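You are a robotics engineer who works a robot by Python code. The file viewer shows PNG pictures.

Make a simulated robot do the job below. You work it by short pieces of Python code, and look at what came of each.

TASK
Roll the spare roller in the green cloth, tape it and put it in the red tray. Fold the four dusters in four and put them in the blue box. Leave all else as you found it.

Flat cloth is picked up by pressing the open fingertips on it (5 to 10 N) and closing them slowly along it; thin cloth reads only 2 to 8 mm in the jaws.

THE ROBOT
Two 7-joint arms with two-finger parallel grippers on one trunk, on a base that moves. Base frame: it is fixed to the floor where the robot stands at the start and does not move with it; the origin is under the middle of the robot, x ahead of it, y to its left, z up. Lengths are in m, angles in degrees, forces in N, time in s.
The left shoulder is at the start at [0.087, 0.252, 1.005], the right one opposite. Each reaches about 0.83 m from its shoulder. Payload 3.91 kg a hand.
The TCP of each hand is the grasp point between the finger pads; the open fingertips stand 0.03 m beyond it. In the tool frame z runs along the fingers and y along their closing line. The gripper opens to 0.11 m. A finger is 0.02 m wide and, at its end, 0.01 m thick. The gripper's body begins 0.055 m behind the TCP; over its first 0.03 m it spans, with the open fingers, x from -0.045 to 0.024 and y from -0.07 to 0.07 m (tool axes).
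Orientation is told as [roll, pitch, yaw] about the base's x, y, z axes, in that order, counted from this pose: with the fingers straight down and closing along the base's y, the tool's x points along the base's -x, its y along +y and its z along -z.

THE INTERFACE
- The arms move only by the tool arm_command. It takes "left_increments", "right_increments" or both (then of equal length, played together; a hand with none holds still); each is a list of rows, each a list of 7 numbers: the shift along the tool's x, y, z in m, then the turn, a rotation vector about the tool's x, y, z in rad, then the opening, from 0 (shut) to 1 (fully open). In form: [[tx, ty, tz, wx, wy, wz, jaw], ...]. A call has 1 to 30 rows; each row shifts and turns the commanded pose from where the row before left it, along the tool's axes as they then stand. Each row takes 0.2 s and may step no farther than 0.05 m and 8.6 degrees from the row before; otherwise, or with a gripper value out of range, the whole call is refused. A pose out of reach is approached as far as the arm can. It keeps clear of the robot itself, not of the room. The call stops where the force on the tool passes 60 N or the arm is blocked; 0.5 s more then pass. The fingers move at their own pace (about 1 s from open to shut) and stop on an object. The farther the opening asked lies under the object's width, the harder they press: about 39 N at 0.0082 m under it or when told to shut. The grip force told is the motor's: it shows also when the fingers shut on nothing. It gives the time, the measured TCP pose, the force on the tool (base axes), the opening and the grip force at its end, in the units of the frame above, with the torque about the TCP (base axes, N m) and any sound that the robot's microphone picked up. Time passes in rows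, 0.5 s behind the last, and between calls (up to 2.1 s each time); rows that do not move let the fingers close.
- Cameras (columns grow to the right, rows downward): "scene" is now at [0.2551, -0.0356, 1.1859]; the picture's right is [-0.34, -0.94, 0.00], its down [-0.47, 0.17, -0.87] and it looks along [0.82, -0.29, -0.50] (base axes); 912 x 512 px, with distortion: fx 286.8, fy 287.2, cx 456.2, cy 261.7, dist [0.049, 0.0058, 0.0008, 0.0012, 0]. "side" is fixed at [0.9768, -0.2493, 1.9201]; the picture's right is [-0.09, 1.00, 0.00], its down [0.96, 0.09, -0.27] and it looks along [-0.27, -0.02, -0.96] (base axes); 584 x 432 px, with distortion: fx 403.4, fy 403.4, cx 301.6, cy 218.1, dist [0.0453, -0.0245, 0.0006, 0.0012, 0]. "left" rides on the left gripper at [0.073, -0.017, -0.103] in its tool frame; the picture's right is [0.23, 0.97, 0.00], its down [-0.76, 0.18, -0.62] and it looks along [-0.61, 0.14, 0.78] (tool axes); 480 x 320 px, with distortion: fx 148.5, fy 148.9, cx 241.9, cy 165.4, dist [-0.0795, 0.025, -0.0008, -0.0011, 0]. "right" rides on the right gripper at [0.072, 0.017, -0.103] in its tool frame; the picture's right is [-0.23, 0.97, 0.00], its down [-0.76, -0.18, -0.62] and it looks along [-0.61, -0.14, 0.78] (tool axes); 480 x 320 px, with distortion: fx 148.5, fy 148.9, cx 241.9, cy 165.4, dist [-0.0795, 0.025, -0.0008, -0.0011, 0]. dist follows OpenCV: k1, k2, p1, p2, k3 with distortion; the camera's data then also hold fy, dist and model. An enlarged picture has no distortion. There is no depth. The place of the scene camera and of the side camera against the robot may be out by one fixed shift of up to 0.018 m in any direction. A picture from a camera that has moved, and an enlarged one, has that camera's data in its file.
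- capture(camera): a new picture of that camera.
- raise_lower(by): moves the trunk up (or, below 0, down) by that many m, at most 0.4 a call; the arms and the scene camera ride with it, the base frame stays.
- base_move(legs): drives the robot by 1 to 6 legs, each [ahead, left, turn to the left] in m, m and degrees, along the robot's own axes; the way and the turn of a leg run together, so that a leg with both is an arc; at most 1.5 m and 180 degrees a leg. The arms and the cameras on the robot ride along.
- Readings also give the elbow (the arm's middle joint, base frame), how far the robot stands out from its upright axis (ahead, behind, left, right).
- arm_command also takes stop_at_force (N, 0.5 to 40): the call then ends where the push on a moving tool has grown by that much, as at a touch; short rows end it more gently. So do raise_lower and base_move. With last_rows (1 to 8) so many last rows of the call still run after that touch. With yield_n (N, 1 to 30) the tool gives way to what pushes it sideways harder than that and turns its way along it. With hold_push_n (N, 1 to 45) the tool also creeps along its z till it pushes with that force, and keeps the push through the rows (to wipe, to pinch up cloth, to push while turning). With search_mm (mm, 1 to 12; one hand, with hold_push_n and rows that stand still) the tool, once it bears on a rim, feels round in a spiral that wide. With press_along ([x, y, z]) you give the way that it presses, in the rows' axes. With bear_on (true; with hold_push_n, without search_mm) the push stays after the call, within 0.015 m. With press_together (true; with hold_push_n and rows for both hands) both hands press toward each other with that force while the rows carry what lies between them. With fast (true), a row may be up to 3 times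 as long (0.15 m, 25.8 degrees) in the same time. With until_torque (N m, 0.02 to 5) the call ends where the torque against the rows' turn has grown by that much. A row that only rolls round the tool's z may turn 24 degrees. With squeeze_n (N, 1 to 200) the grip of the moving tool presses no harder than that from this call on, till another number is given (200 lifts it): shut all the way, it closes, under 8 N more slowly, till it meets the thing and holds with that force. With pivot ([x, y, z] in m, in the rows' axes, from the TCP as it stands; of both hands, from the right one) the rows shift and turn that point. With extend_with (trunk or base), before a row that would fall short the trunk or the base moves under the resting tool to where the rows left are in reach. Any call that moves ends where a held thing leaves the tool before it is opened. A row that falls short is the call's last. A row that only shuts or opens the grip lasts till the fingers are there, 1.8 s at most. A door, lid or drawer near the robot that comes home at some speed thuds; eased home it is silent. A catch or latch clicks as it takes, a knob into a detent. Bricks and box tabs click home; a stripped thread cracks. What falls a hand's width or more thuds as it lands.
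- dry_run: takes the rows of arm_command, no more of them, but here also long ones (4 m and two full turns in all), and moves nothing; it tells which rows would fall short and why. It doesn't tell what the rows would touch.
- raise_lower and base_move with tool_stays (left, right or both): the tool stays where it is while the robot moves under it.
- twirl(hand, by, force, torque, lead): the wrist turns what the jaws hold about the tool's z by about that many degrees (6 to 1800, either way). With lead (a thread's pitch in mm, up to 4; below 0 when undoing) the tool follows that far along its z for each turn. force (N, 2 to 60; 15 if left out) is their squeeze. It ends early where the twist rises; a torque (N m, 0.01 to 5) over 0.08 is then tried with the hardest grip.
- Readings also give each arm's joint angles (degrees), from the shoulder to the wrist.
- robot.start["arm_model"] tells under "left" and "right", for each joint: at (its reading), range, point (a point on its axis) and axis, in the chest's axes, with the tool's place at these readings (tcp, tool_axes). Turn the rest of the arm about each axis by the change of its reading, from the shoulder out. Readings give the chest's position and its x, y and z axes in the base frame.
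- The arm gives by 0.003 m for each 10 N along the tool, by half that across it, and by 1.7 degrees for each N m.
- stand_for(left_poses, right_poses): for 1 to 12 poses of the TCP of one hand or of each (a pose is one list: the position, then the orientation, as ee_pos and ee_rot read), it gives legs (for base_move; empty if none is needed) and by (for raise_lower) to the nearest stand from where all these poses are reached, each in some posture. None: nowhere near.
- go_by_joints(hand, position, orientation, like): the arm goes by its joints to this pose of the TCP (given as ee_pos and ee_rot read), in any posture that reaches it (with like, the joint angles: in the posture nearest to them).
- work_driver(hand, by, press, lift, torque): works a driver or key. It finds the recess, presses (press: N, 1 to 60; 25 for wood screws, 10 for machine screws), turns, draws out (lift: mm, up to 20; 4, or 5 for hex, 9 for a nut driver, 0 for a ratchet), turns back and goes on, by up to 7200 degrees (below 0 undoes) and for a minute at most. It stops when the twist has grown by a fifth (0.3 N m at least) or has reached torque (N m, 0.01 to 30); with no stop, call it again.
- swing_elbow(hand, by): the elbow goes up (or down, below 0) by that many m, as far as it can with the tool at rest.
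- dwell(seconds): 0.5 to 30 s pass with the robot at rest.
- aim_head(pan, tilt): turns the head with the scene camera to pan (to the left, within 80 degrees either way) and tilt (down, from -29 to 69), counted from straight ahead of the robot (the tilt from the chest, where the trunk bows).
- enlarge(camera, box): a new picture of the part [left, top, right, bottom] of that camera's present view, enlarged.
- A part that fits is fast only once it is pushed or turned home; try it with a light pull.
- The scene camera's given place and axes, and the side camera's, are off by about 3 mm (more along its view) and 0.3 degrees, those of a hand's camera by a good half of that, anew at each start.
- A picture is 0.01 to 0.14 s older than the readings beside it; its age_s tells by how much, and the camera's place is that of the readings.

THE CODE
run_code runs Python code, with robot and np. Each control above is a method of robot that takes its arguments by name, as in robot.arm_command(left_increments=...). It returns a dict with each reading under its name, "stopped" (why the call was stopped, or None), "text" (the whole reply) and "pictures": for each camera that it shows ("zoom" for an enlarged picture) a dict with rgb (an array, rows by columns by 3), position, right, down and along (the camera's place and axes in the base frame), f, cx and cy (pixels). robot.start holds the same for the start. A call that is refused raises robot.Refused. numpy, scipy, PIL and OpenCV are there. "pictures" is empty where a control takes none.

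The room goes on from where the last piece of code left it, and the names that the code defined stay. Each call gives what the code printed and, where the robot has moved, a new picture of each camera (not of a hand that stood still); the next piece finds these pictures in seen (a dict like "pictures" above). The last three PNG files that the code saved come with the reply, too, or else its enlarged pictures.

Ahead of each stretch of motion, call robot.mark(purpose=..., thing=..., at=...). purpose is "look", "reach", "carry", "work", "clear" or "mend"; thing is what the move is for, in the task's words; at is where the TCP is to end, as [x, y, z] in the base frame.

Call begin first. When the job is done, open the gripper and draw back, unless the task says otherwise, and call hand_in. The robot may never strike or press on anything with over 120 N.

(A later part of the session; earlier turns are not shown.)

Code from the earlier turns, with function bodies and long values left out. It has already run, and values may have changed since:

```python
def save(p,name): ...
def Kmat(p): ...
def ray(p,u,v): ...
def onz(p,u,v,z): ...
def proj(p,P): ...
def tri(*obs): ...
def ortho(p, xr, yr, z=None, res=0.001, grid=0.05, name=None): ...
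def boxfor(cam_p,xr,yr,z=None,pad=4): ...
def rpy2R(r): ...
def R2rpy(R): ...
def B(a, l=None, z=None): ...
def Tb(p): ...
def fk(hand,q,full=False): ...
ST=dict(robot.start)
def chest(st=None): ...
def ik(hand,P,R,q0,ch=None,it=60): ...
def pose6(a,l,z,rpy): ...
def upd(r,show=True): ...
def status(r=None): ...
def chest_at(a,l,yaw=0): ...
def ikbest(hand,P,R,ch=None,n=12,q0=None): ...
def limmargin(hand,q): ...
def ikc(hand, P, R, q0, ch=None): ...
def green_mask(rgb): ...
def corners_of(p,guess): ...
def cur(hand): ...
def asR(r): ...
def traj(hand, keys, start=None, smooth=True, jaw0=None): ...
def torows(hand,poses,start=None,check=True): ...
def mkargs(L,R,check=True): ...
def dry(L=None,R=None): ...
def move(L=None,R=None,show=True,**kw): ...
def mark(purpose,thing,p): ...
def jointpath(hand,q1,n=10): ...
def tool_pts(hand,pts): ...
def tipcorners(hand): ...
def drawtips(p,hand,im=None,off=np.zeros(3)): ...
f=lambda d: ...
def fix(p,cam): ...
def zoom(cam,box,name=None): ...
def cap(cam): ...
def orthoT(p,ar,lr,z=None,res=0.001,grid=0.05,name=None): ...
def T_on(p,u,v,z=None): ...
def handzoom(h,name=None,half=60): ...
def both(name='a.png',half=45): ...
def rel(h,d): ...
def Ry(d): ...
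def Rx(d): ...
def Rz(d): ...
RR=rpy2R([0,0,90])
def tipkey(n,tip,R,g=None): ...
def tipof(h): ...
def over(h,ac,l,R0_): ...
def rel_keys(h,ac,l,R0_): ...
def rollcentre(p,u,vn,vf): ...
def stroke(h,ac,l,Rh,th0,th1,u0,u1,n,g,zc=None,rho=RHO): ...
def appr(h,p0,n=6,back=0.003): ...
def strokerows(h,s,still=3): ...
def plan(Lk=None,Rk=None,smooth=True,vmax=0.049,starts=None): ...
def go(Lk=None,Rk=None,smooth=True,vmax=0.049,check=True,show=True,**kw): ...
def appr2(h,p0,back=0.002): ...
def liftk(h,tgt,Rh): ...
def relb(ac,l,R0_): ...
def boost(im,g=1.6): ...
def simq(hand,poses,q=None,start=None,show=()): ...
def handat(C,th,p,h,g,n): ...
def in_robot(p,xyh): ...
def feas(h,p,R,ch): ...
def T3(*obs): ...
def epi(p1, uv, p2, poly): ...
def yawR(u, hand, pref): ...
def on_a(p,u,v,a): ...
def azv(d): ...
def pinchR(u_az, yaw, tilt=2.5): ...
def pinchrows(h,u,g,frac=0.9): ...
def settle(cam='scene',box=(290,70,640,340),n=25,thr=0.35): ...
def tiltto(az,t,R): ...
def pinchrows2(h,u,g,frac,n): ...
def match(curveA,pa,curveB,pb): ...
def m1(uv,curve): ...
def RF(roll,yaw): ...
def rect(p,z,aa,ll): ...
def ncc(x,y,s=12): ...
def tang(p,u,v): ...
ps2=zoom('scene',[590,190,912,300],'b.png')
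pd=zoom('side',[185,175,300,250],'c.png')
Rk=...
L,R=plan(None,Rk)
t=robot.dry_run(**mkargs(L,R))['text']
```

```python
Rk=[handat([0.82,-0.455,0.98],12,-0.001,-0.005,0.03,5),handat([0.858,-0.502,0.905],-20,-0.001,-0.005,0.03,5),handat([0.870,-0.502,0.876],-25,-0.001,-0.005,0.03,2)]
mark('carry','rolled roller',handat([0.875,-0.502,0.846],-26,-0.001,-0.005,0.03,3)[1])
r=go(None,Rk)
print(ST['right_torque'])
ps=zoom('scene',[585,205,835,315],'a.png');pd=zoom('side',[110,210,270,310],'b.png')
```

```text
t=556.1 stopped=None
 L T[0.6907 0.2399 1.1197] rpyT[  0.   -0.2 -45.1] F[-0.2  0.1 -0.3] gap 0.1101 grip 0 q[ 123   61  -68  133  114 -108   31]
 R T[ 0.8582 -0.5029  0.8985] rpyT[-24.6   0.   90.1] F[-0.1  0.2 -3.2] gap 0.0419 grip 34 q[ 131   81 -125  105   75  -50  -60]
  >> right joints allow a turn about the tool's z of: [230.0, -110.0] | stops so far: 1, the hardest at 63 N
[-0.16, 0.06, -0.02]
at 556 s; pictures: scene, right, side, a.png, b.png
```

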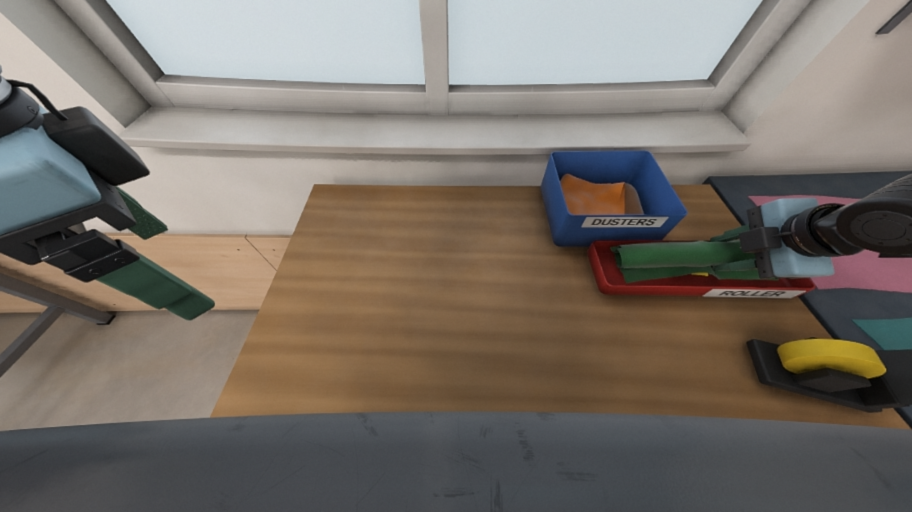

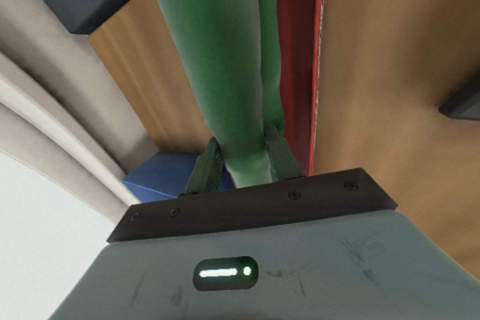

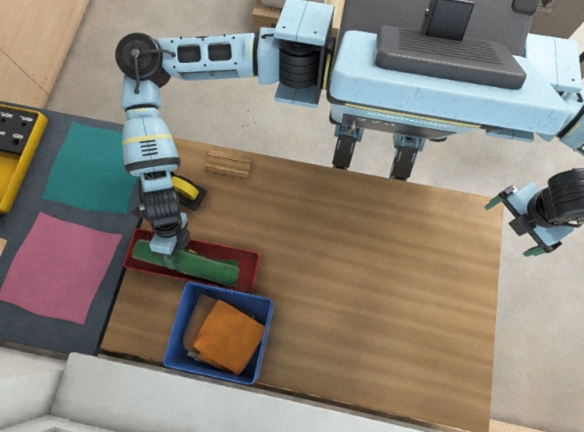

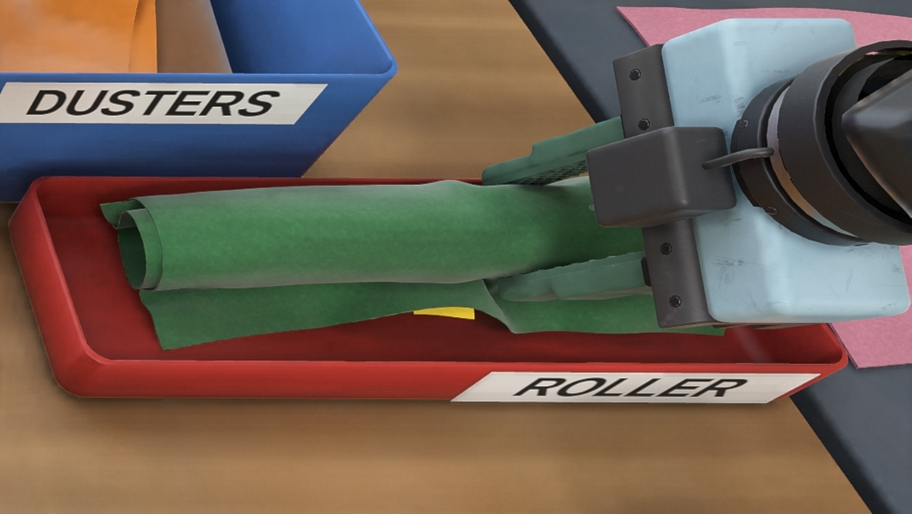

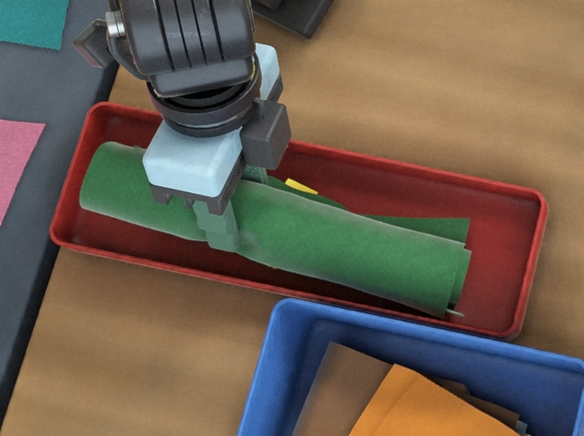

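```python
r=go(None,[handat([0.873,-0.500,0.857],-26,-0.001,-0.005,0.03,4),handat([0.8745,-0.499,0.843],-26,-0.001,-0.005,0.03,4)],stop_at_force=6)
print(tipof('right'),ST['right_torque'])
ps=zoom('scene',[585,205,835,315],'a.png');pd=zoom('side',[110,210,270,310],'b.png');pr=zoom('right',[160,0,340,170],'c.png')
```

```text
t=558.1 stopped=None
 L T[0.6904 0.2401 1.1196] rpyT[  0.   -0.2 -45.1] F[-0.2 -0.1 -0.2] gap 0.1101 grip 0 q[ 122   61  -68  133  114 -108   31]
 R T[ 0.8627 -0.4986  0.8672] rpyT[-26.2  -0.2  89.7] F[ 0.7 -0.5  2. ] gap 0.0416 grip 33 q[ 126   79 -126  103   70  -43  -55]
  >> right joints allow a turn about the tool's z of: [230.0, -120.0] | stops so far: 1, the hardest at 63 N
[ 0.876  -0.4986  0.8403] [0.09, -0.09, -0.08]
at 558 s; pictures: scene, right, side, a.png, b.png, c.png
```

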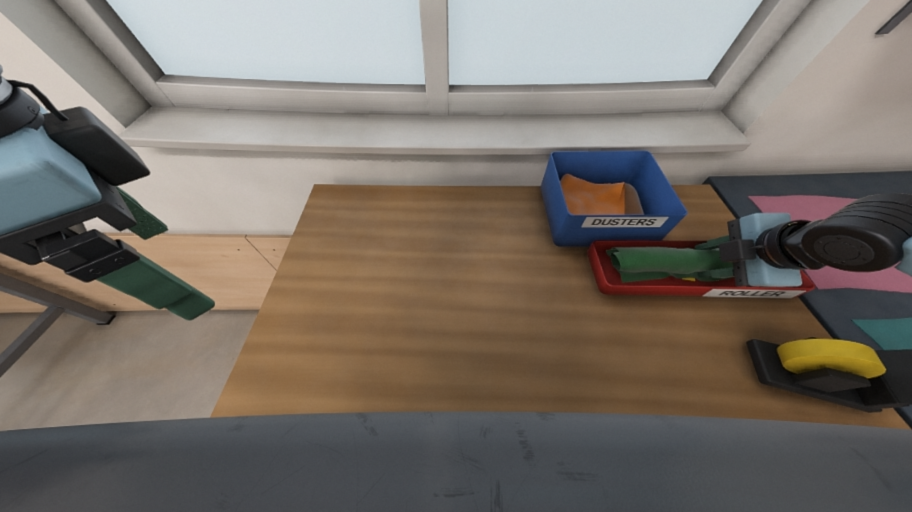

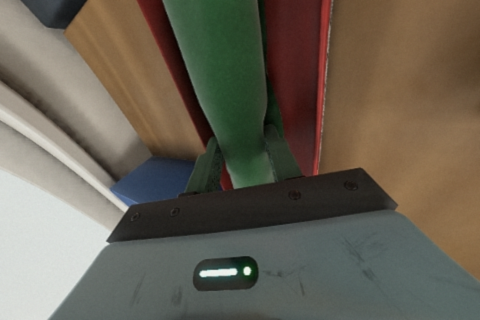

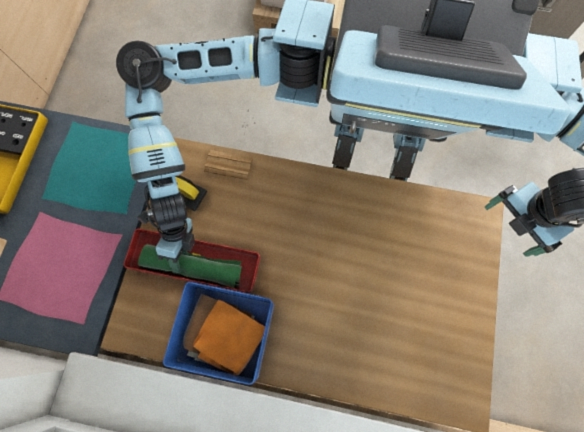

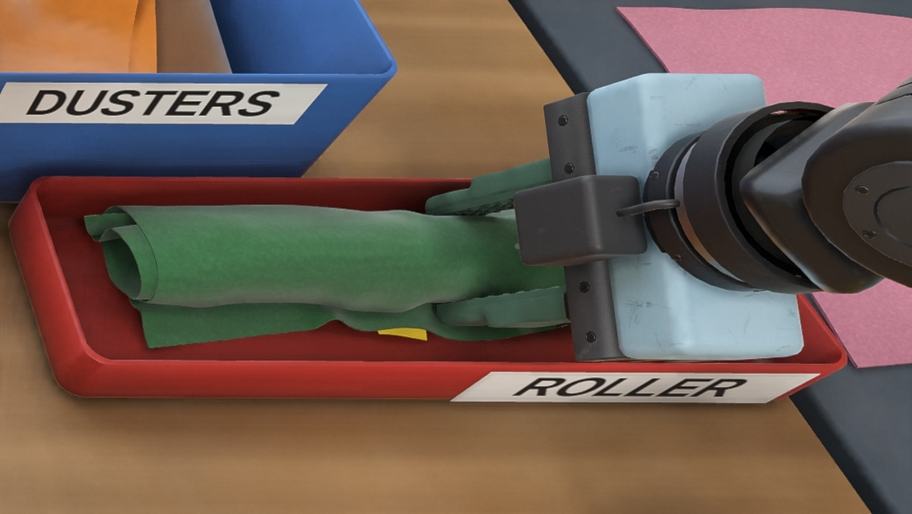

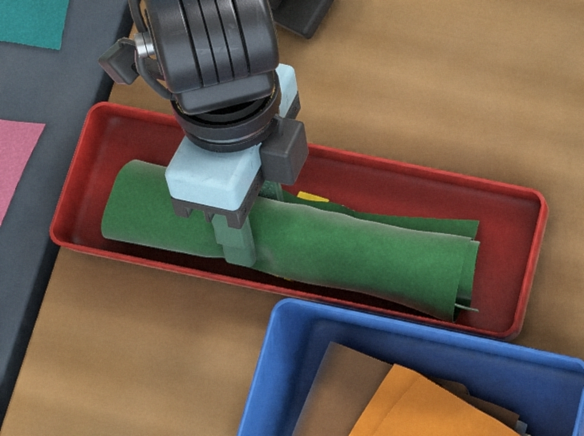

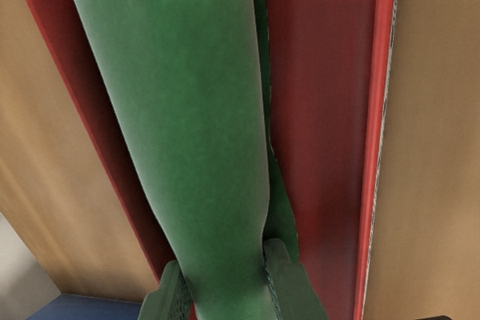

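```python
P0,Q0=cur('right');C=np.array([0.875,-0.499,0.846])
Rk=[(2,P0+np.array([0,0,0.0008]),None,0.047),(1,P0-0.002*Q0[:,2],None,0.054),(3,P0-0.036*Q0[:,2]+np.array([0.002,0,0.001]),None,0.056),handat(C,12,0.013,0.036,0.016,5)]
L,R=plan(None,Rk);print(np.round([np.r_[x[0]+0.03*x[1][:,2],x[2]*0.11] for x in R],3))
mark('reach','rolled roller',Rk[-1][1])
r=go(None,Rk,squeeze_n=200)
```

```text
[[ 0.876 -0.499  0.841  0.038]
 [ 0.876 -0.499  0.841  0.047]
 [ 0.875 -0.499  0.842  0.054]
 [ 0.871 -0.499  0.85   0.055]
 [ 0.865 -0.499  0.865  0.055]
 [ 0.862 -0.499  0.874  0.056]
 [ 0.861 -0.499  0.875  0.048]
 [ 0.864 -0.499  0.876  0.04 ]
 [ 0.87  -0.499  0.877  0.032]
 [ 0.881 -0.499  0.878  0.024]
 [ 0.895 -0.499  0.879  0.016]]
t=560.8 stopped=None
 L T[0.6908 0.2402 1.1196] rpyT[  0.   -0.2 -45.2] F[ 0.1  0.1 -0.1] gap 0.1101 grip 0 q[ 123   61  -68  133  114 -108   31]
 R T[ 0.9018 -0.498   0.9059] rpyT[12.2  0.1 90.2] F[ 0.  -0.3 -1. ] gap 0.0163 grip 0 q[ 122   52 -119   64  106  -84  -82]
  >> right joints allow a turn about the tool's z of: [250.0, -90.0] | stops so far: 1, the hardest at 63 N
at 561 s; pictures: scene, right, side
```

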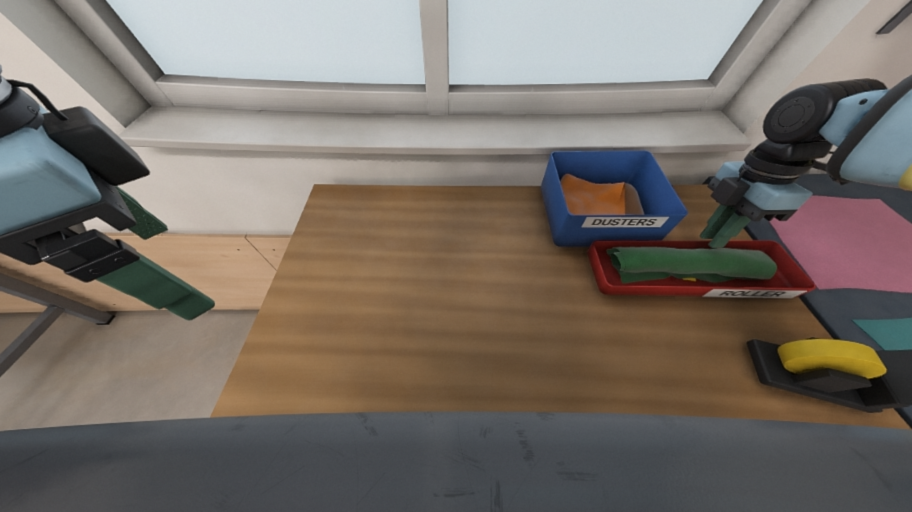

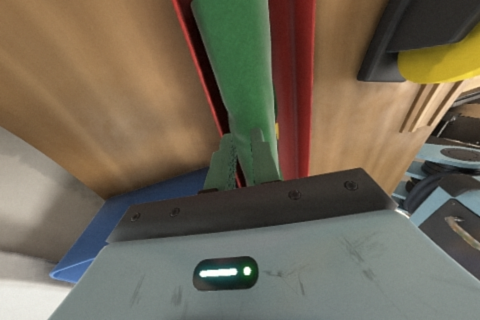

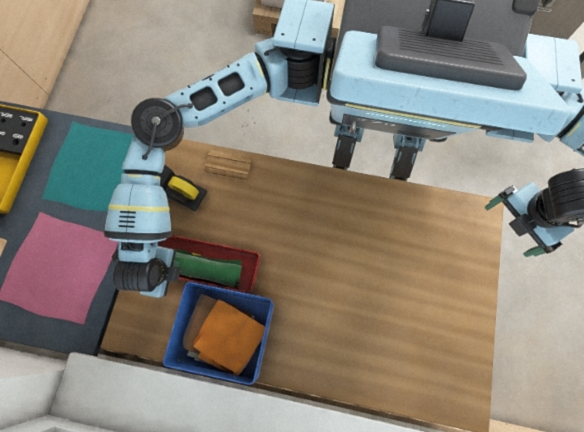

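```python
ps=zoom('scene',[585,205,835,315],'a.png');pd=zoom('side',[110,210,270,310],'b.png');pr=zoom('right',[160,0,340,170],'c.png')
```

```text
at 561 s; pictures: a.png, b.png, c.png
```

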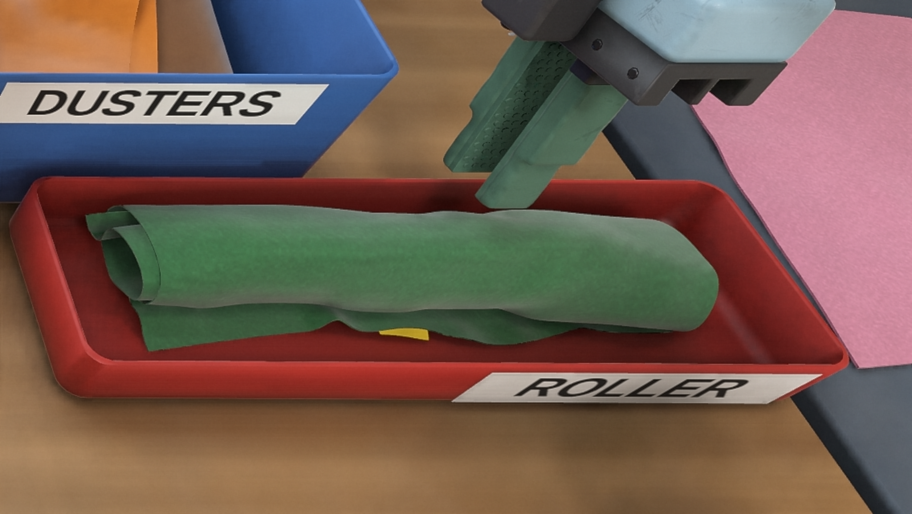

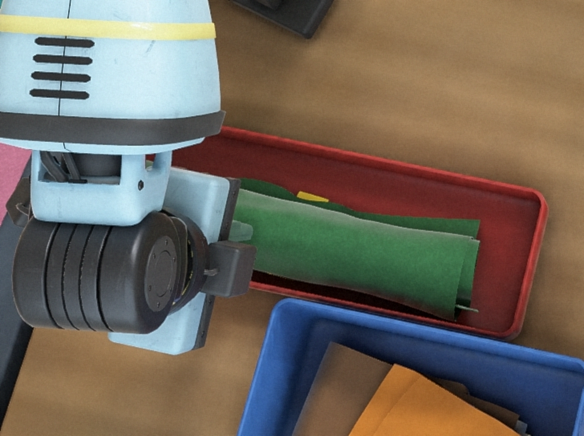

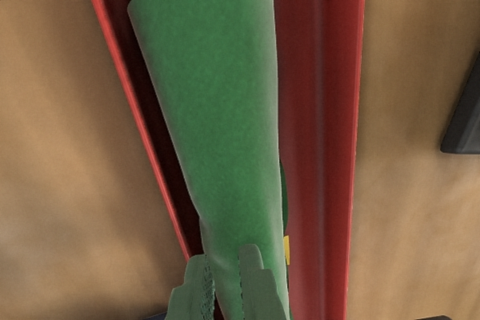

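```python
obs=[(ps,480,211,1),(ps,480,309,-1),(pr,195,205,1),(pr,281,200,-1),(pd,300,206,-1),(pd,290,281,1)]
Am=[];bm=[]
for p,u,v,s in obs:
    n,c_,X=tang(p,u,v);Am.append([n[0],n[1],s]);bm.append(c_)
sol=np.linalg.lstsq(np.array(Am),np.array(bm),rcond=None)[0];print(sol,np.array(Am)@sol-bm)
ac=float(np.clip(sol[0],0.871,0.878))
sr,ph=stroke('right',ac,-0.498,RR,12,-24,-0.013,0.009,13,0.016,zc=0.845,rho=0.022);print(ph)
P,Q,j=sr[0]
mark('work','rolled roller',sr[-1][0])
r=go(None,[(1,P-0.007*Q[:,2],Q,0.016),(4,P+0.007*Q[:,2],Q,0.016)],smooth=False,stop_at_force=3);print(cur('right')[0],P)
if r['stopped'] and np.linalg.norm(cur('right')[0]-P)<0.005:
    r=robot.arm_command(right_increments=strokerows('right',sr,2),hold_push_n=7);upd(r);print(tipof('right'),sr[-1][0]+0.03*sr[-1][1][:,2])
ps=zoom('scene',[585,205,835,315],'a.png');pd=zoom('side',[110,210,270,310],'b.png');pr=zoom('right',[160,0,340,170],'c.png')
```

```text
[0.8746 0.8389 0.0261] [ 0.0022 -0.0016  0.0008  0.0021 -0.0004 -0.0028]
-93.29577951308232
t=562.5 stopped=stopped in row 5 (right hand): the force on the tool changed by as much as was asked; the commanded pose now lies on the row's line, as far along as the tool got
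 L T[0.6904 0.2402 1.1195] rpyT[ -0.1  -0.2 -45.1] F[-0.2  0.  -0.1] gap 0.1101 grip 0 q[ 122   61  -68  133  114 -108   31]
 R T[ 0.8973 -0.4982  0.8916] rpyT[12.   0.3 90.2] F[ 0.2 -0.5  0. ] gap 0.0163 grip 0 q[ 120   53 -118   65  106  -82  -81]
  >> right joints allow a turn about the tool's z of: [250.0, -90.0] | stops so far: 1, the hardest at 63 N | stopped in row 5 (right hand): the force on the tool changed by as much as was asked; the commanded pose now lies on the row's line, as far along as the tool got
[ 0.8973 -0.4982  0.8916] [ 0.8981 -0.498   0.8932]
t=566.0 stopped=None
 L T[0.6902 0.2408 1.1195] rpyT[ -0.1  -0.2 -45.1] F[-0.2  0.  -0.1] gap 0.1101 grip 0 q[ 122   61  -68  133  114 -108   31]
 R T[ 0.8114 -0.4982  0.8901] rpyT[-25.4   0.2  90.1] F[ 5.  -0.7 13.3] gap 0.0141 grip 0 q[ 123   89 -118  114   68  -51  -57]
[ 0.8242 -0.4982  0.863 ] [ 0.8216 -0.498   0.8614]
at 566 s; pictures: scene, right, side, a.png, b.png, c.png
```

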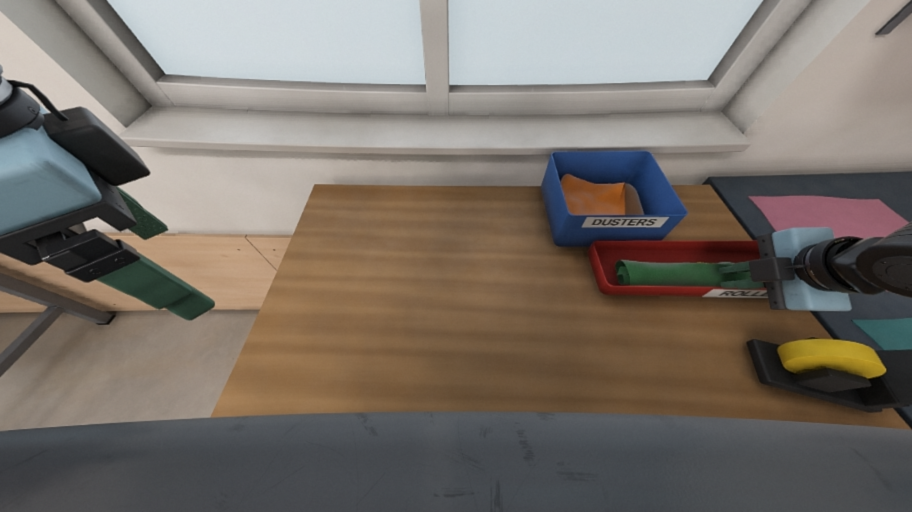

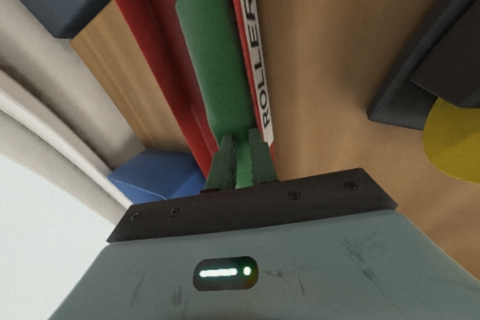

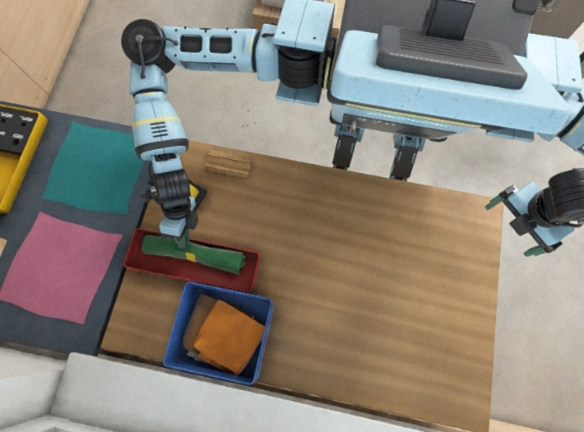

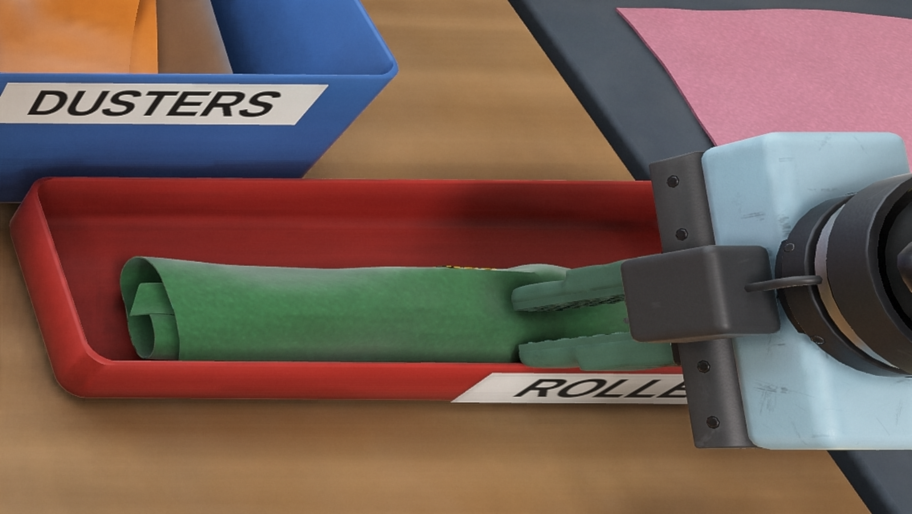

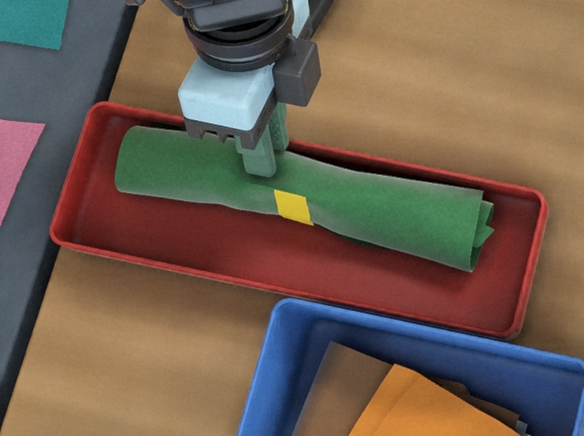

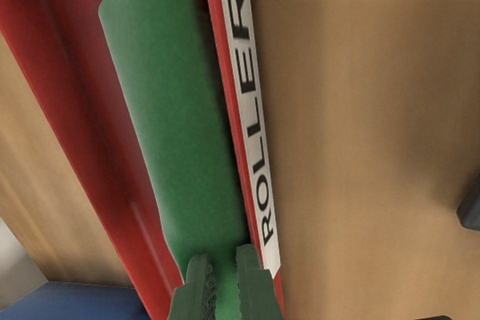

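```python
P0,Q0=cur('right');dv=np.array([-0.2,0,0.98])
Rk=[(4,P0+0.005*dv,None,0.016),(3,P0+0.04*dv,None,0.03)]
mark('clear','rolled roller',Rk[-1][1])
r=go(None,Rk,smooth=False)
```

```text
t=567.9 stopped=None
 L T[0.6905 0.2399 1.12  ] rpyT[  0.   -0.2 -45.1] F[-0.3  0.  -0.1] gap 0.1101 grip 0 q[ 123   61  -68  133  114 -108   31]
 R T[ 0.8003 -0.4987  0.9232] rpyT[-24.2   0.2  90.1] F[-0.1 -0.1 -0.1] gap 0.0298 grip 0 q[ 125   92 -113  117   72  -58  -60]
  >> right joints allow a turn about the tool's z of: [230.0, -110.0] | stops so far: 1, the hardest at 63 N
at 568 s; pictures: scene, right, side
```

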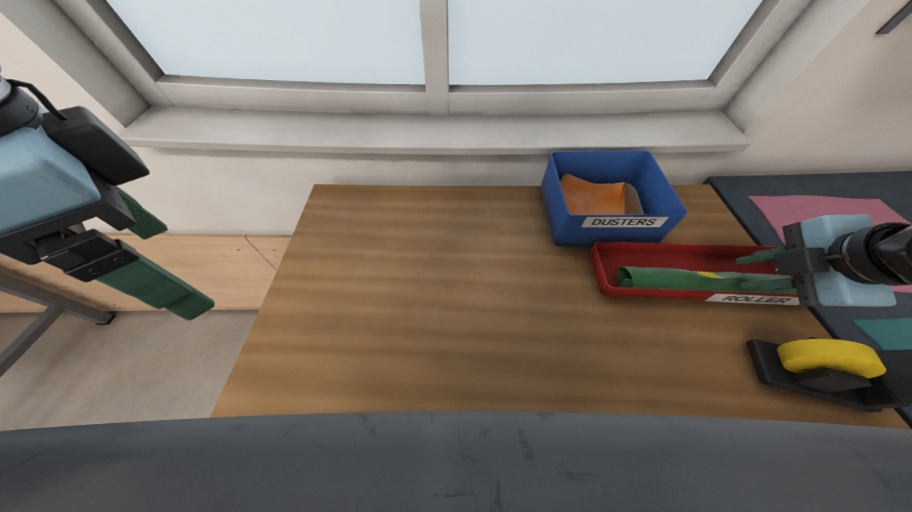

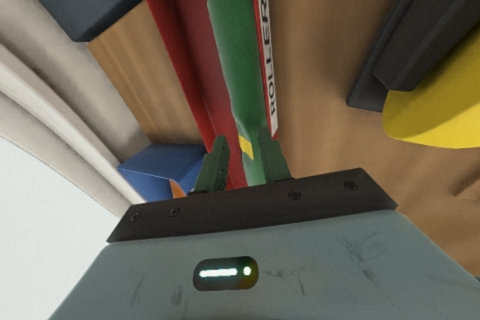

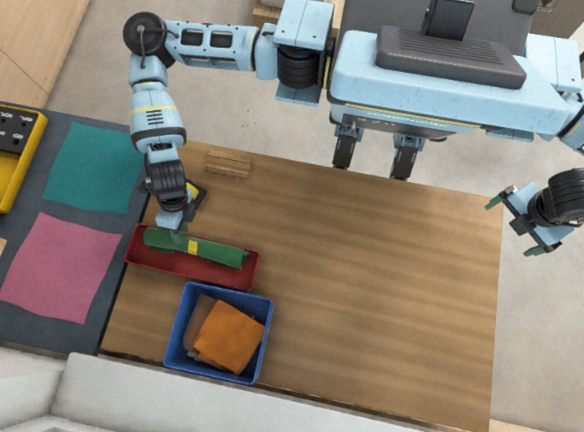

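```python
ps=zoom('scene',[585,205,835,315],'a.png');pd=zoom('side',[110,210,270,310],'b.png');pr=zoom('right',[160,0,340,170],'c.png')
```

```text
at 568 s; pictures: a.png, b.png, c.png
```

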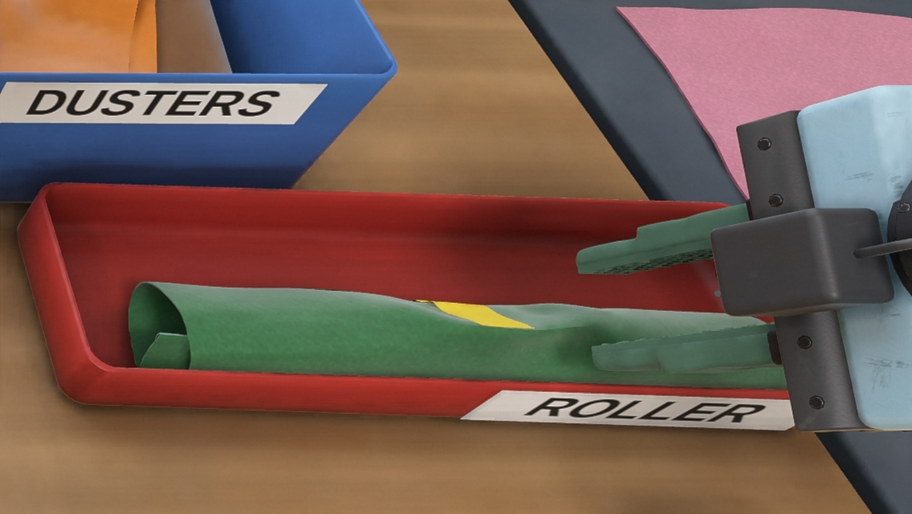

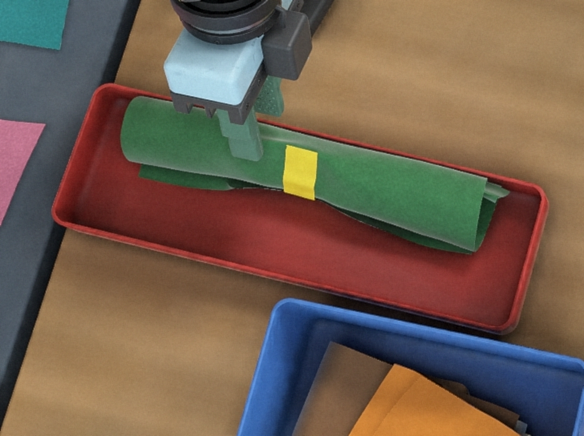

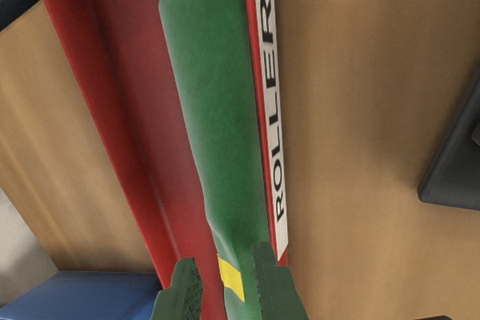

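```python
Rk=[(4,(0.775,-0.475,1.02),Ry(-14)@rpy2R([0,0,80]),0.07),(6,(0.69,-0.33,1.12),rpy2R([0,0,50]),0.11)]
mark('clear','rolled roller',Rk[-1][1])
r=go(None,Rk)
```

```text
t=570.5 stopped=None
 L T[0.6905 0.2395 1.1199] rpyT[  0.   -0.2 -45.1] F[-0.1  0.1 -0.1] gap 0.1101 grip 0 q[ 122   61  -68  133  114 -108   31]
 R T[ 0.6903 -0.3304  1.1191] rpyT[-0.1  0.2 49.9] F[-0.1 -0.5 -0.4] gap 0.1098 grip 0 q[ 145   73  -93  133  115 -103   12]
  >> right joints allow a turn about the tool's z of: [160.0, -180.0] | stops so far: 1, the hardest at 63 N
at 571 s; pictures: scene, right, side
```

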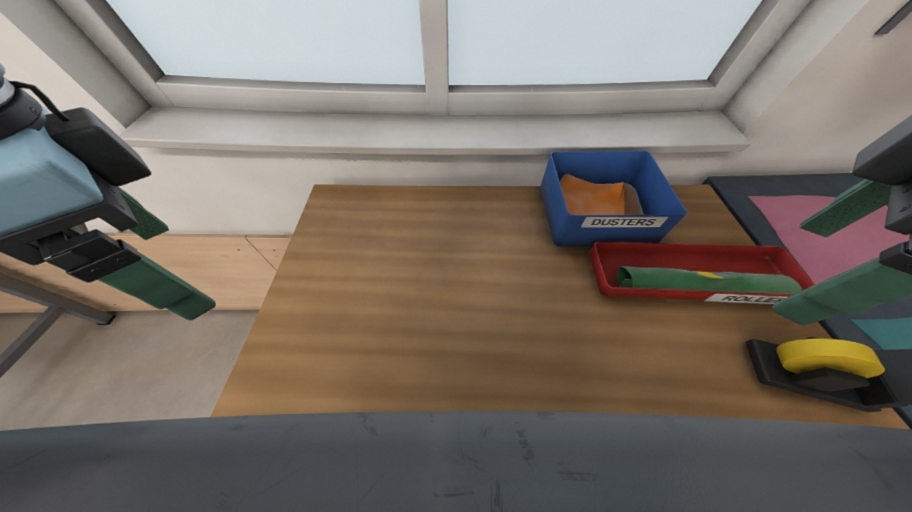

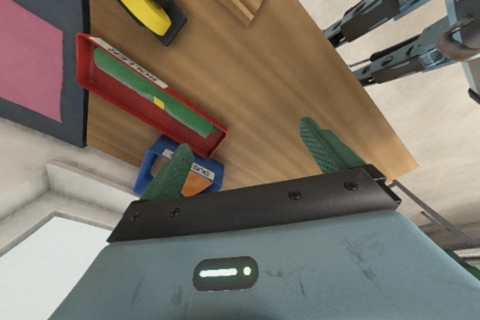

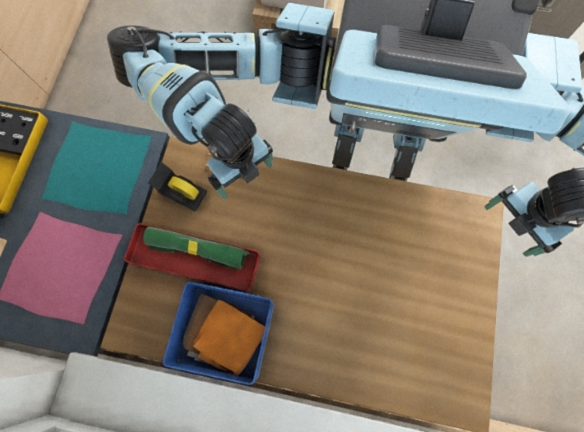

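```python
ps=zoom('scene',[530,140,850,320],'a.png');pd=zoom('side',[105,205,290,390],'b.png');pd2=zoom('side',[135,215,255,285],'c.png')
```

```text
at 571 s; pictures: a.png, b.png, c.png
```

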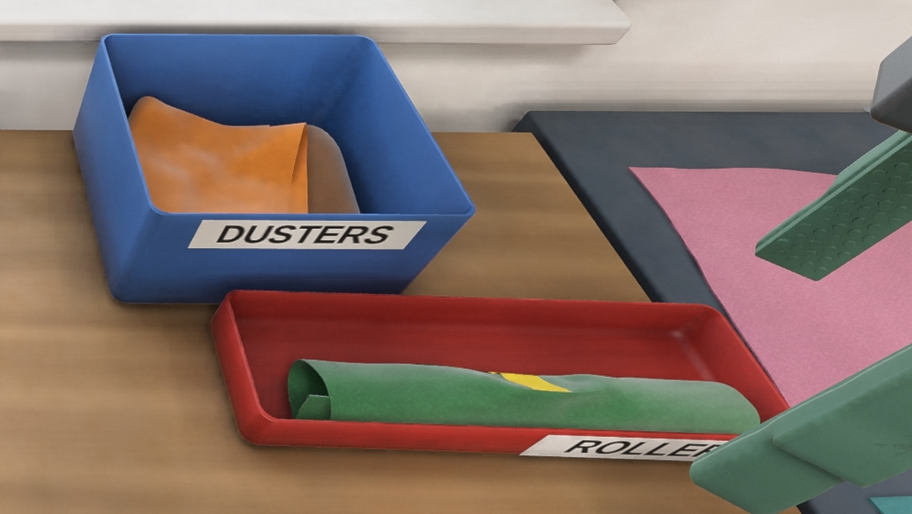

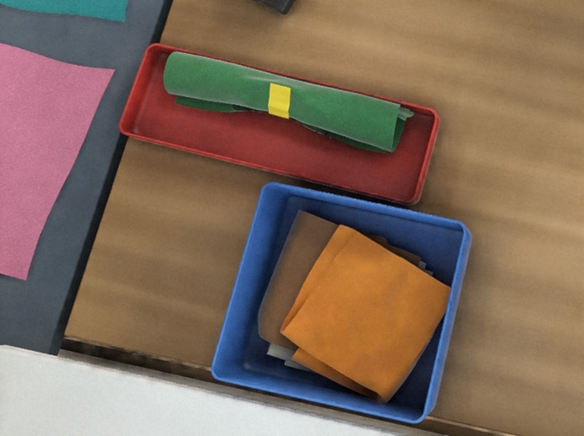

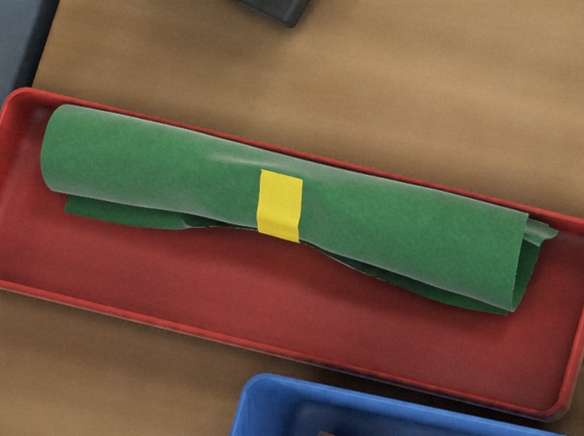

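```python
print('far-left',T3((ps,230,292),(pd,415,202)))
print('far-right',T3((ps,714,306),(pd,122,132)))
print('near-left',T3((ps,266,418),(pd,436,111)))
print('before: far rim a=0.914 at both ends, near-left 0.806,-0.303')
print('box far-left',T3((ps,104,36),(pd,426,421)),'near-right',T3((ps,473,212),(pd,266,186)))
```

```text
far-left (array([ 0.9059, -0.3013,  0.857 ]), [0.002, 0.002])
far-right (array([ 0.8961, -0.6416,  0.8559]), [0.0008, 0.0008])
near-left (array([ 0.8028, -0.3002,  0.8549]), [0.0003, 0.0003])
before: far rim a=0.914 at both ends, near-left 0.806,-0.303
box far-left (array([ 1.1145, -0.2322,  0.9209]), [0.0019, 0.0019]) near-right (array([ 0.9262, -0.4472,  0.9172]), [0.0, 0.0])
at 571 s; pictures: none, as the robot has not moved
```

Request:
hand_in()

```text
Handed in.
```

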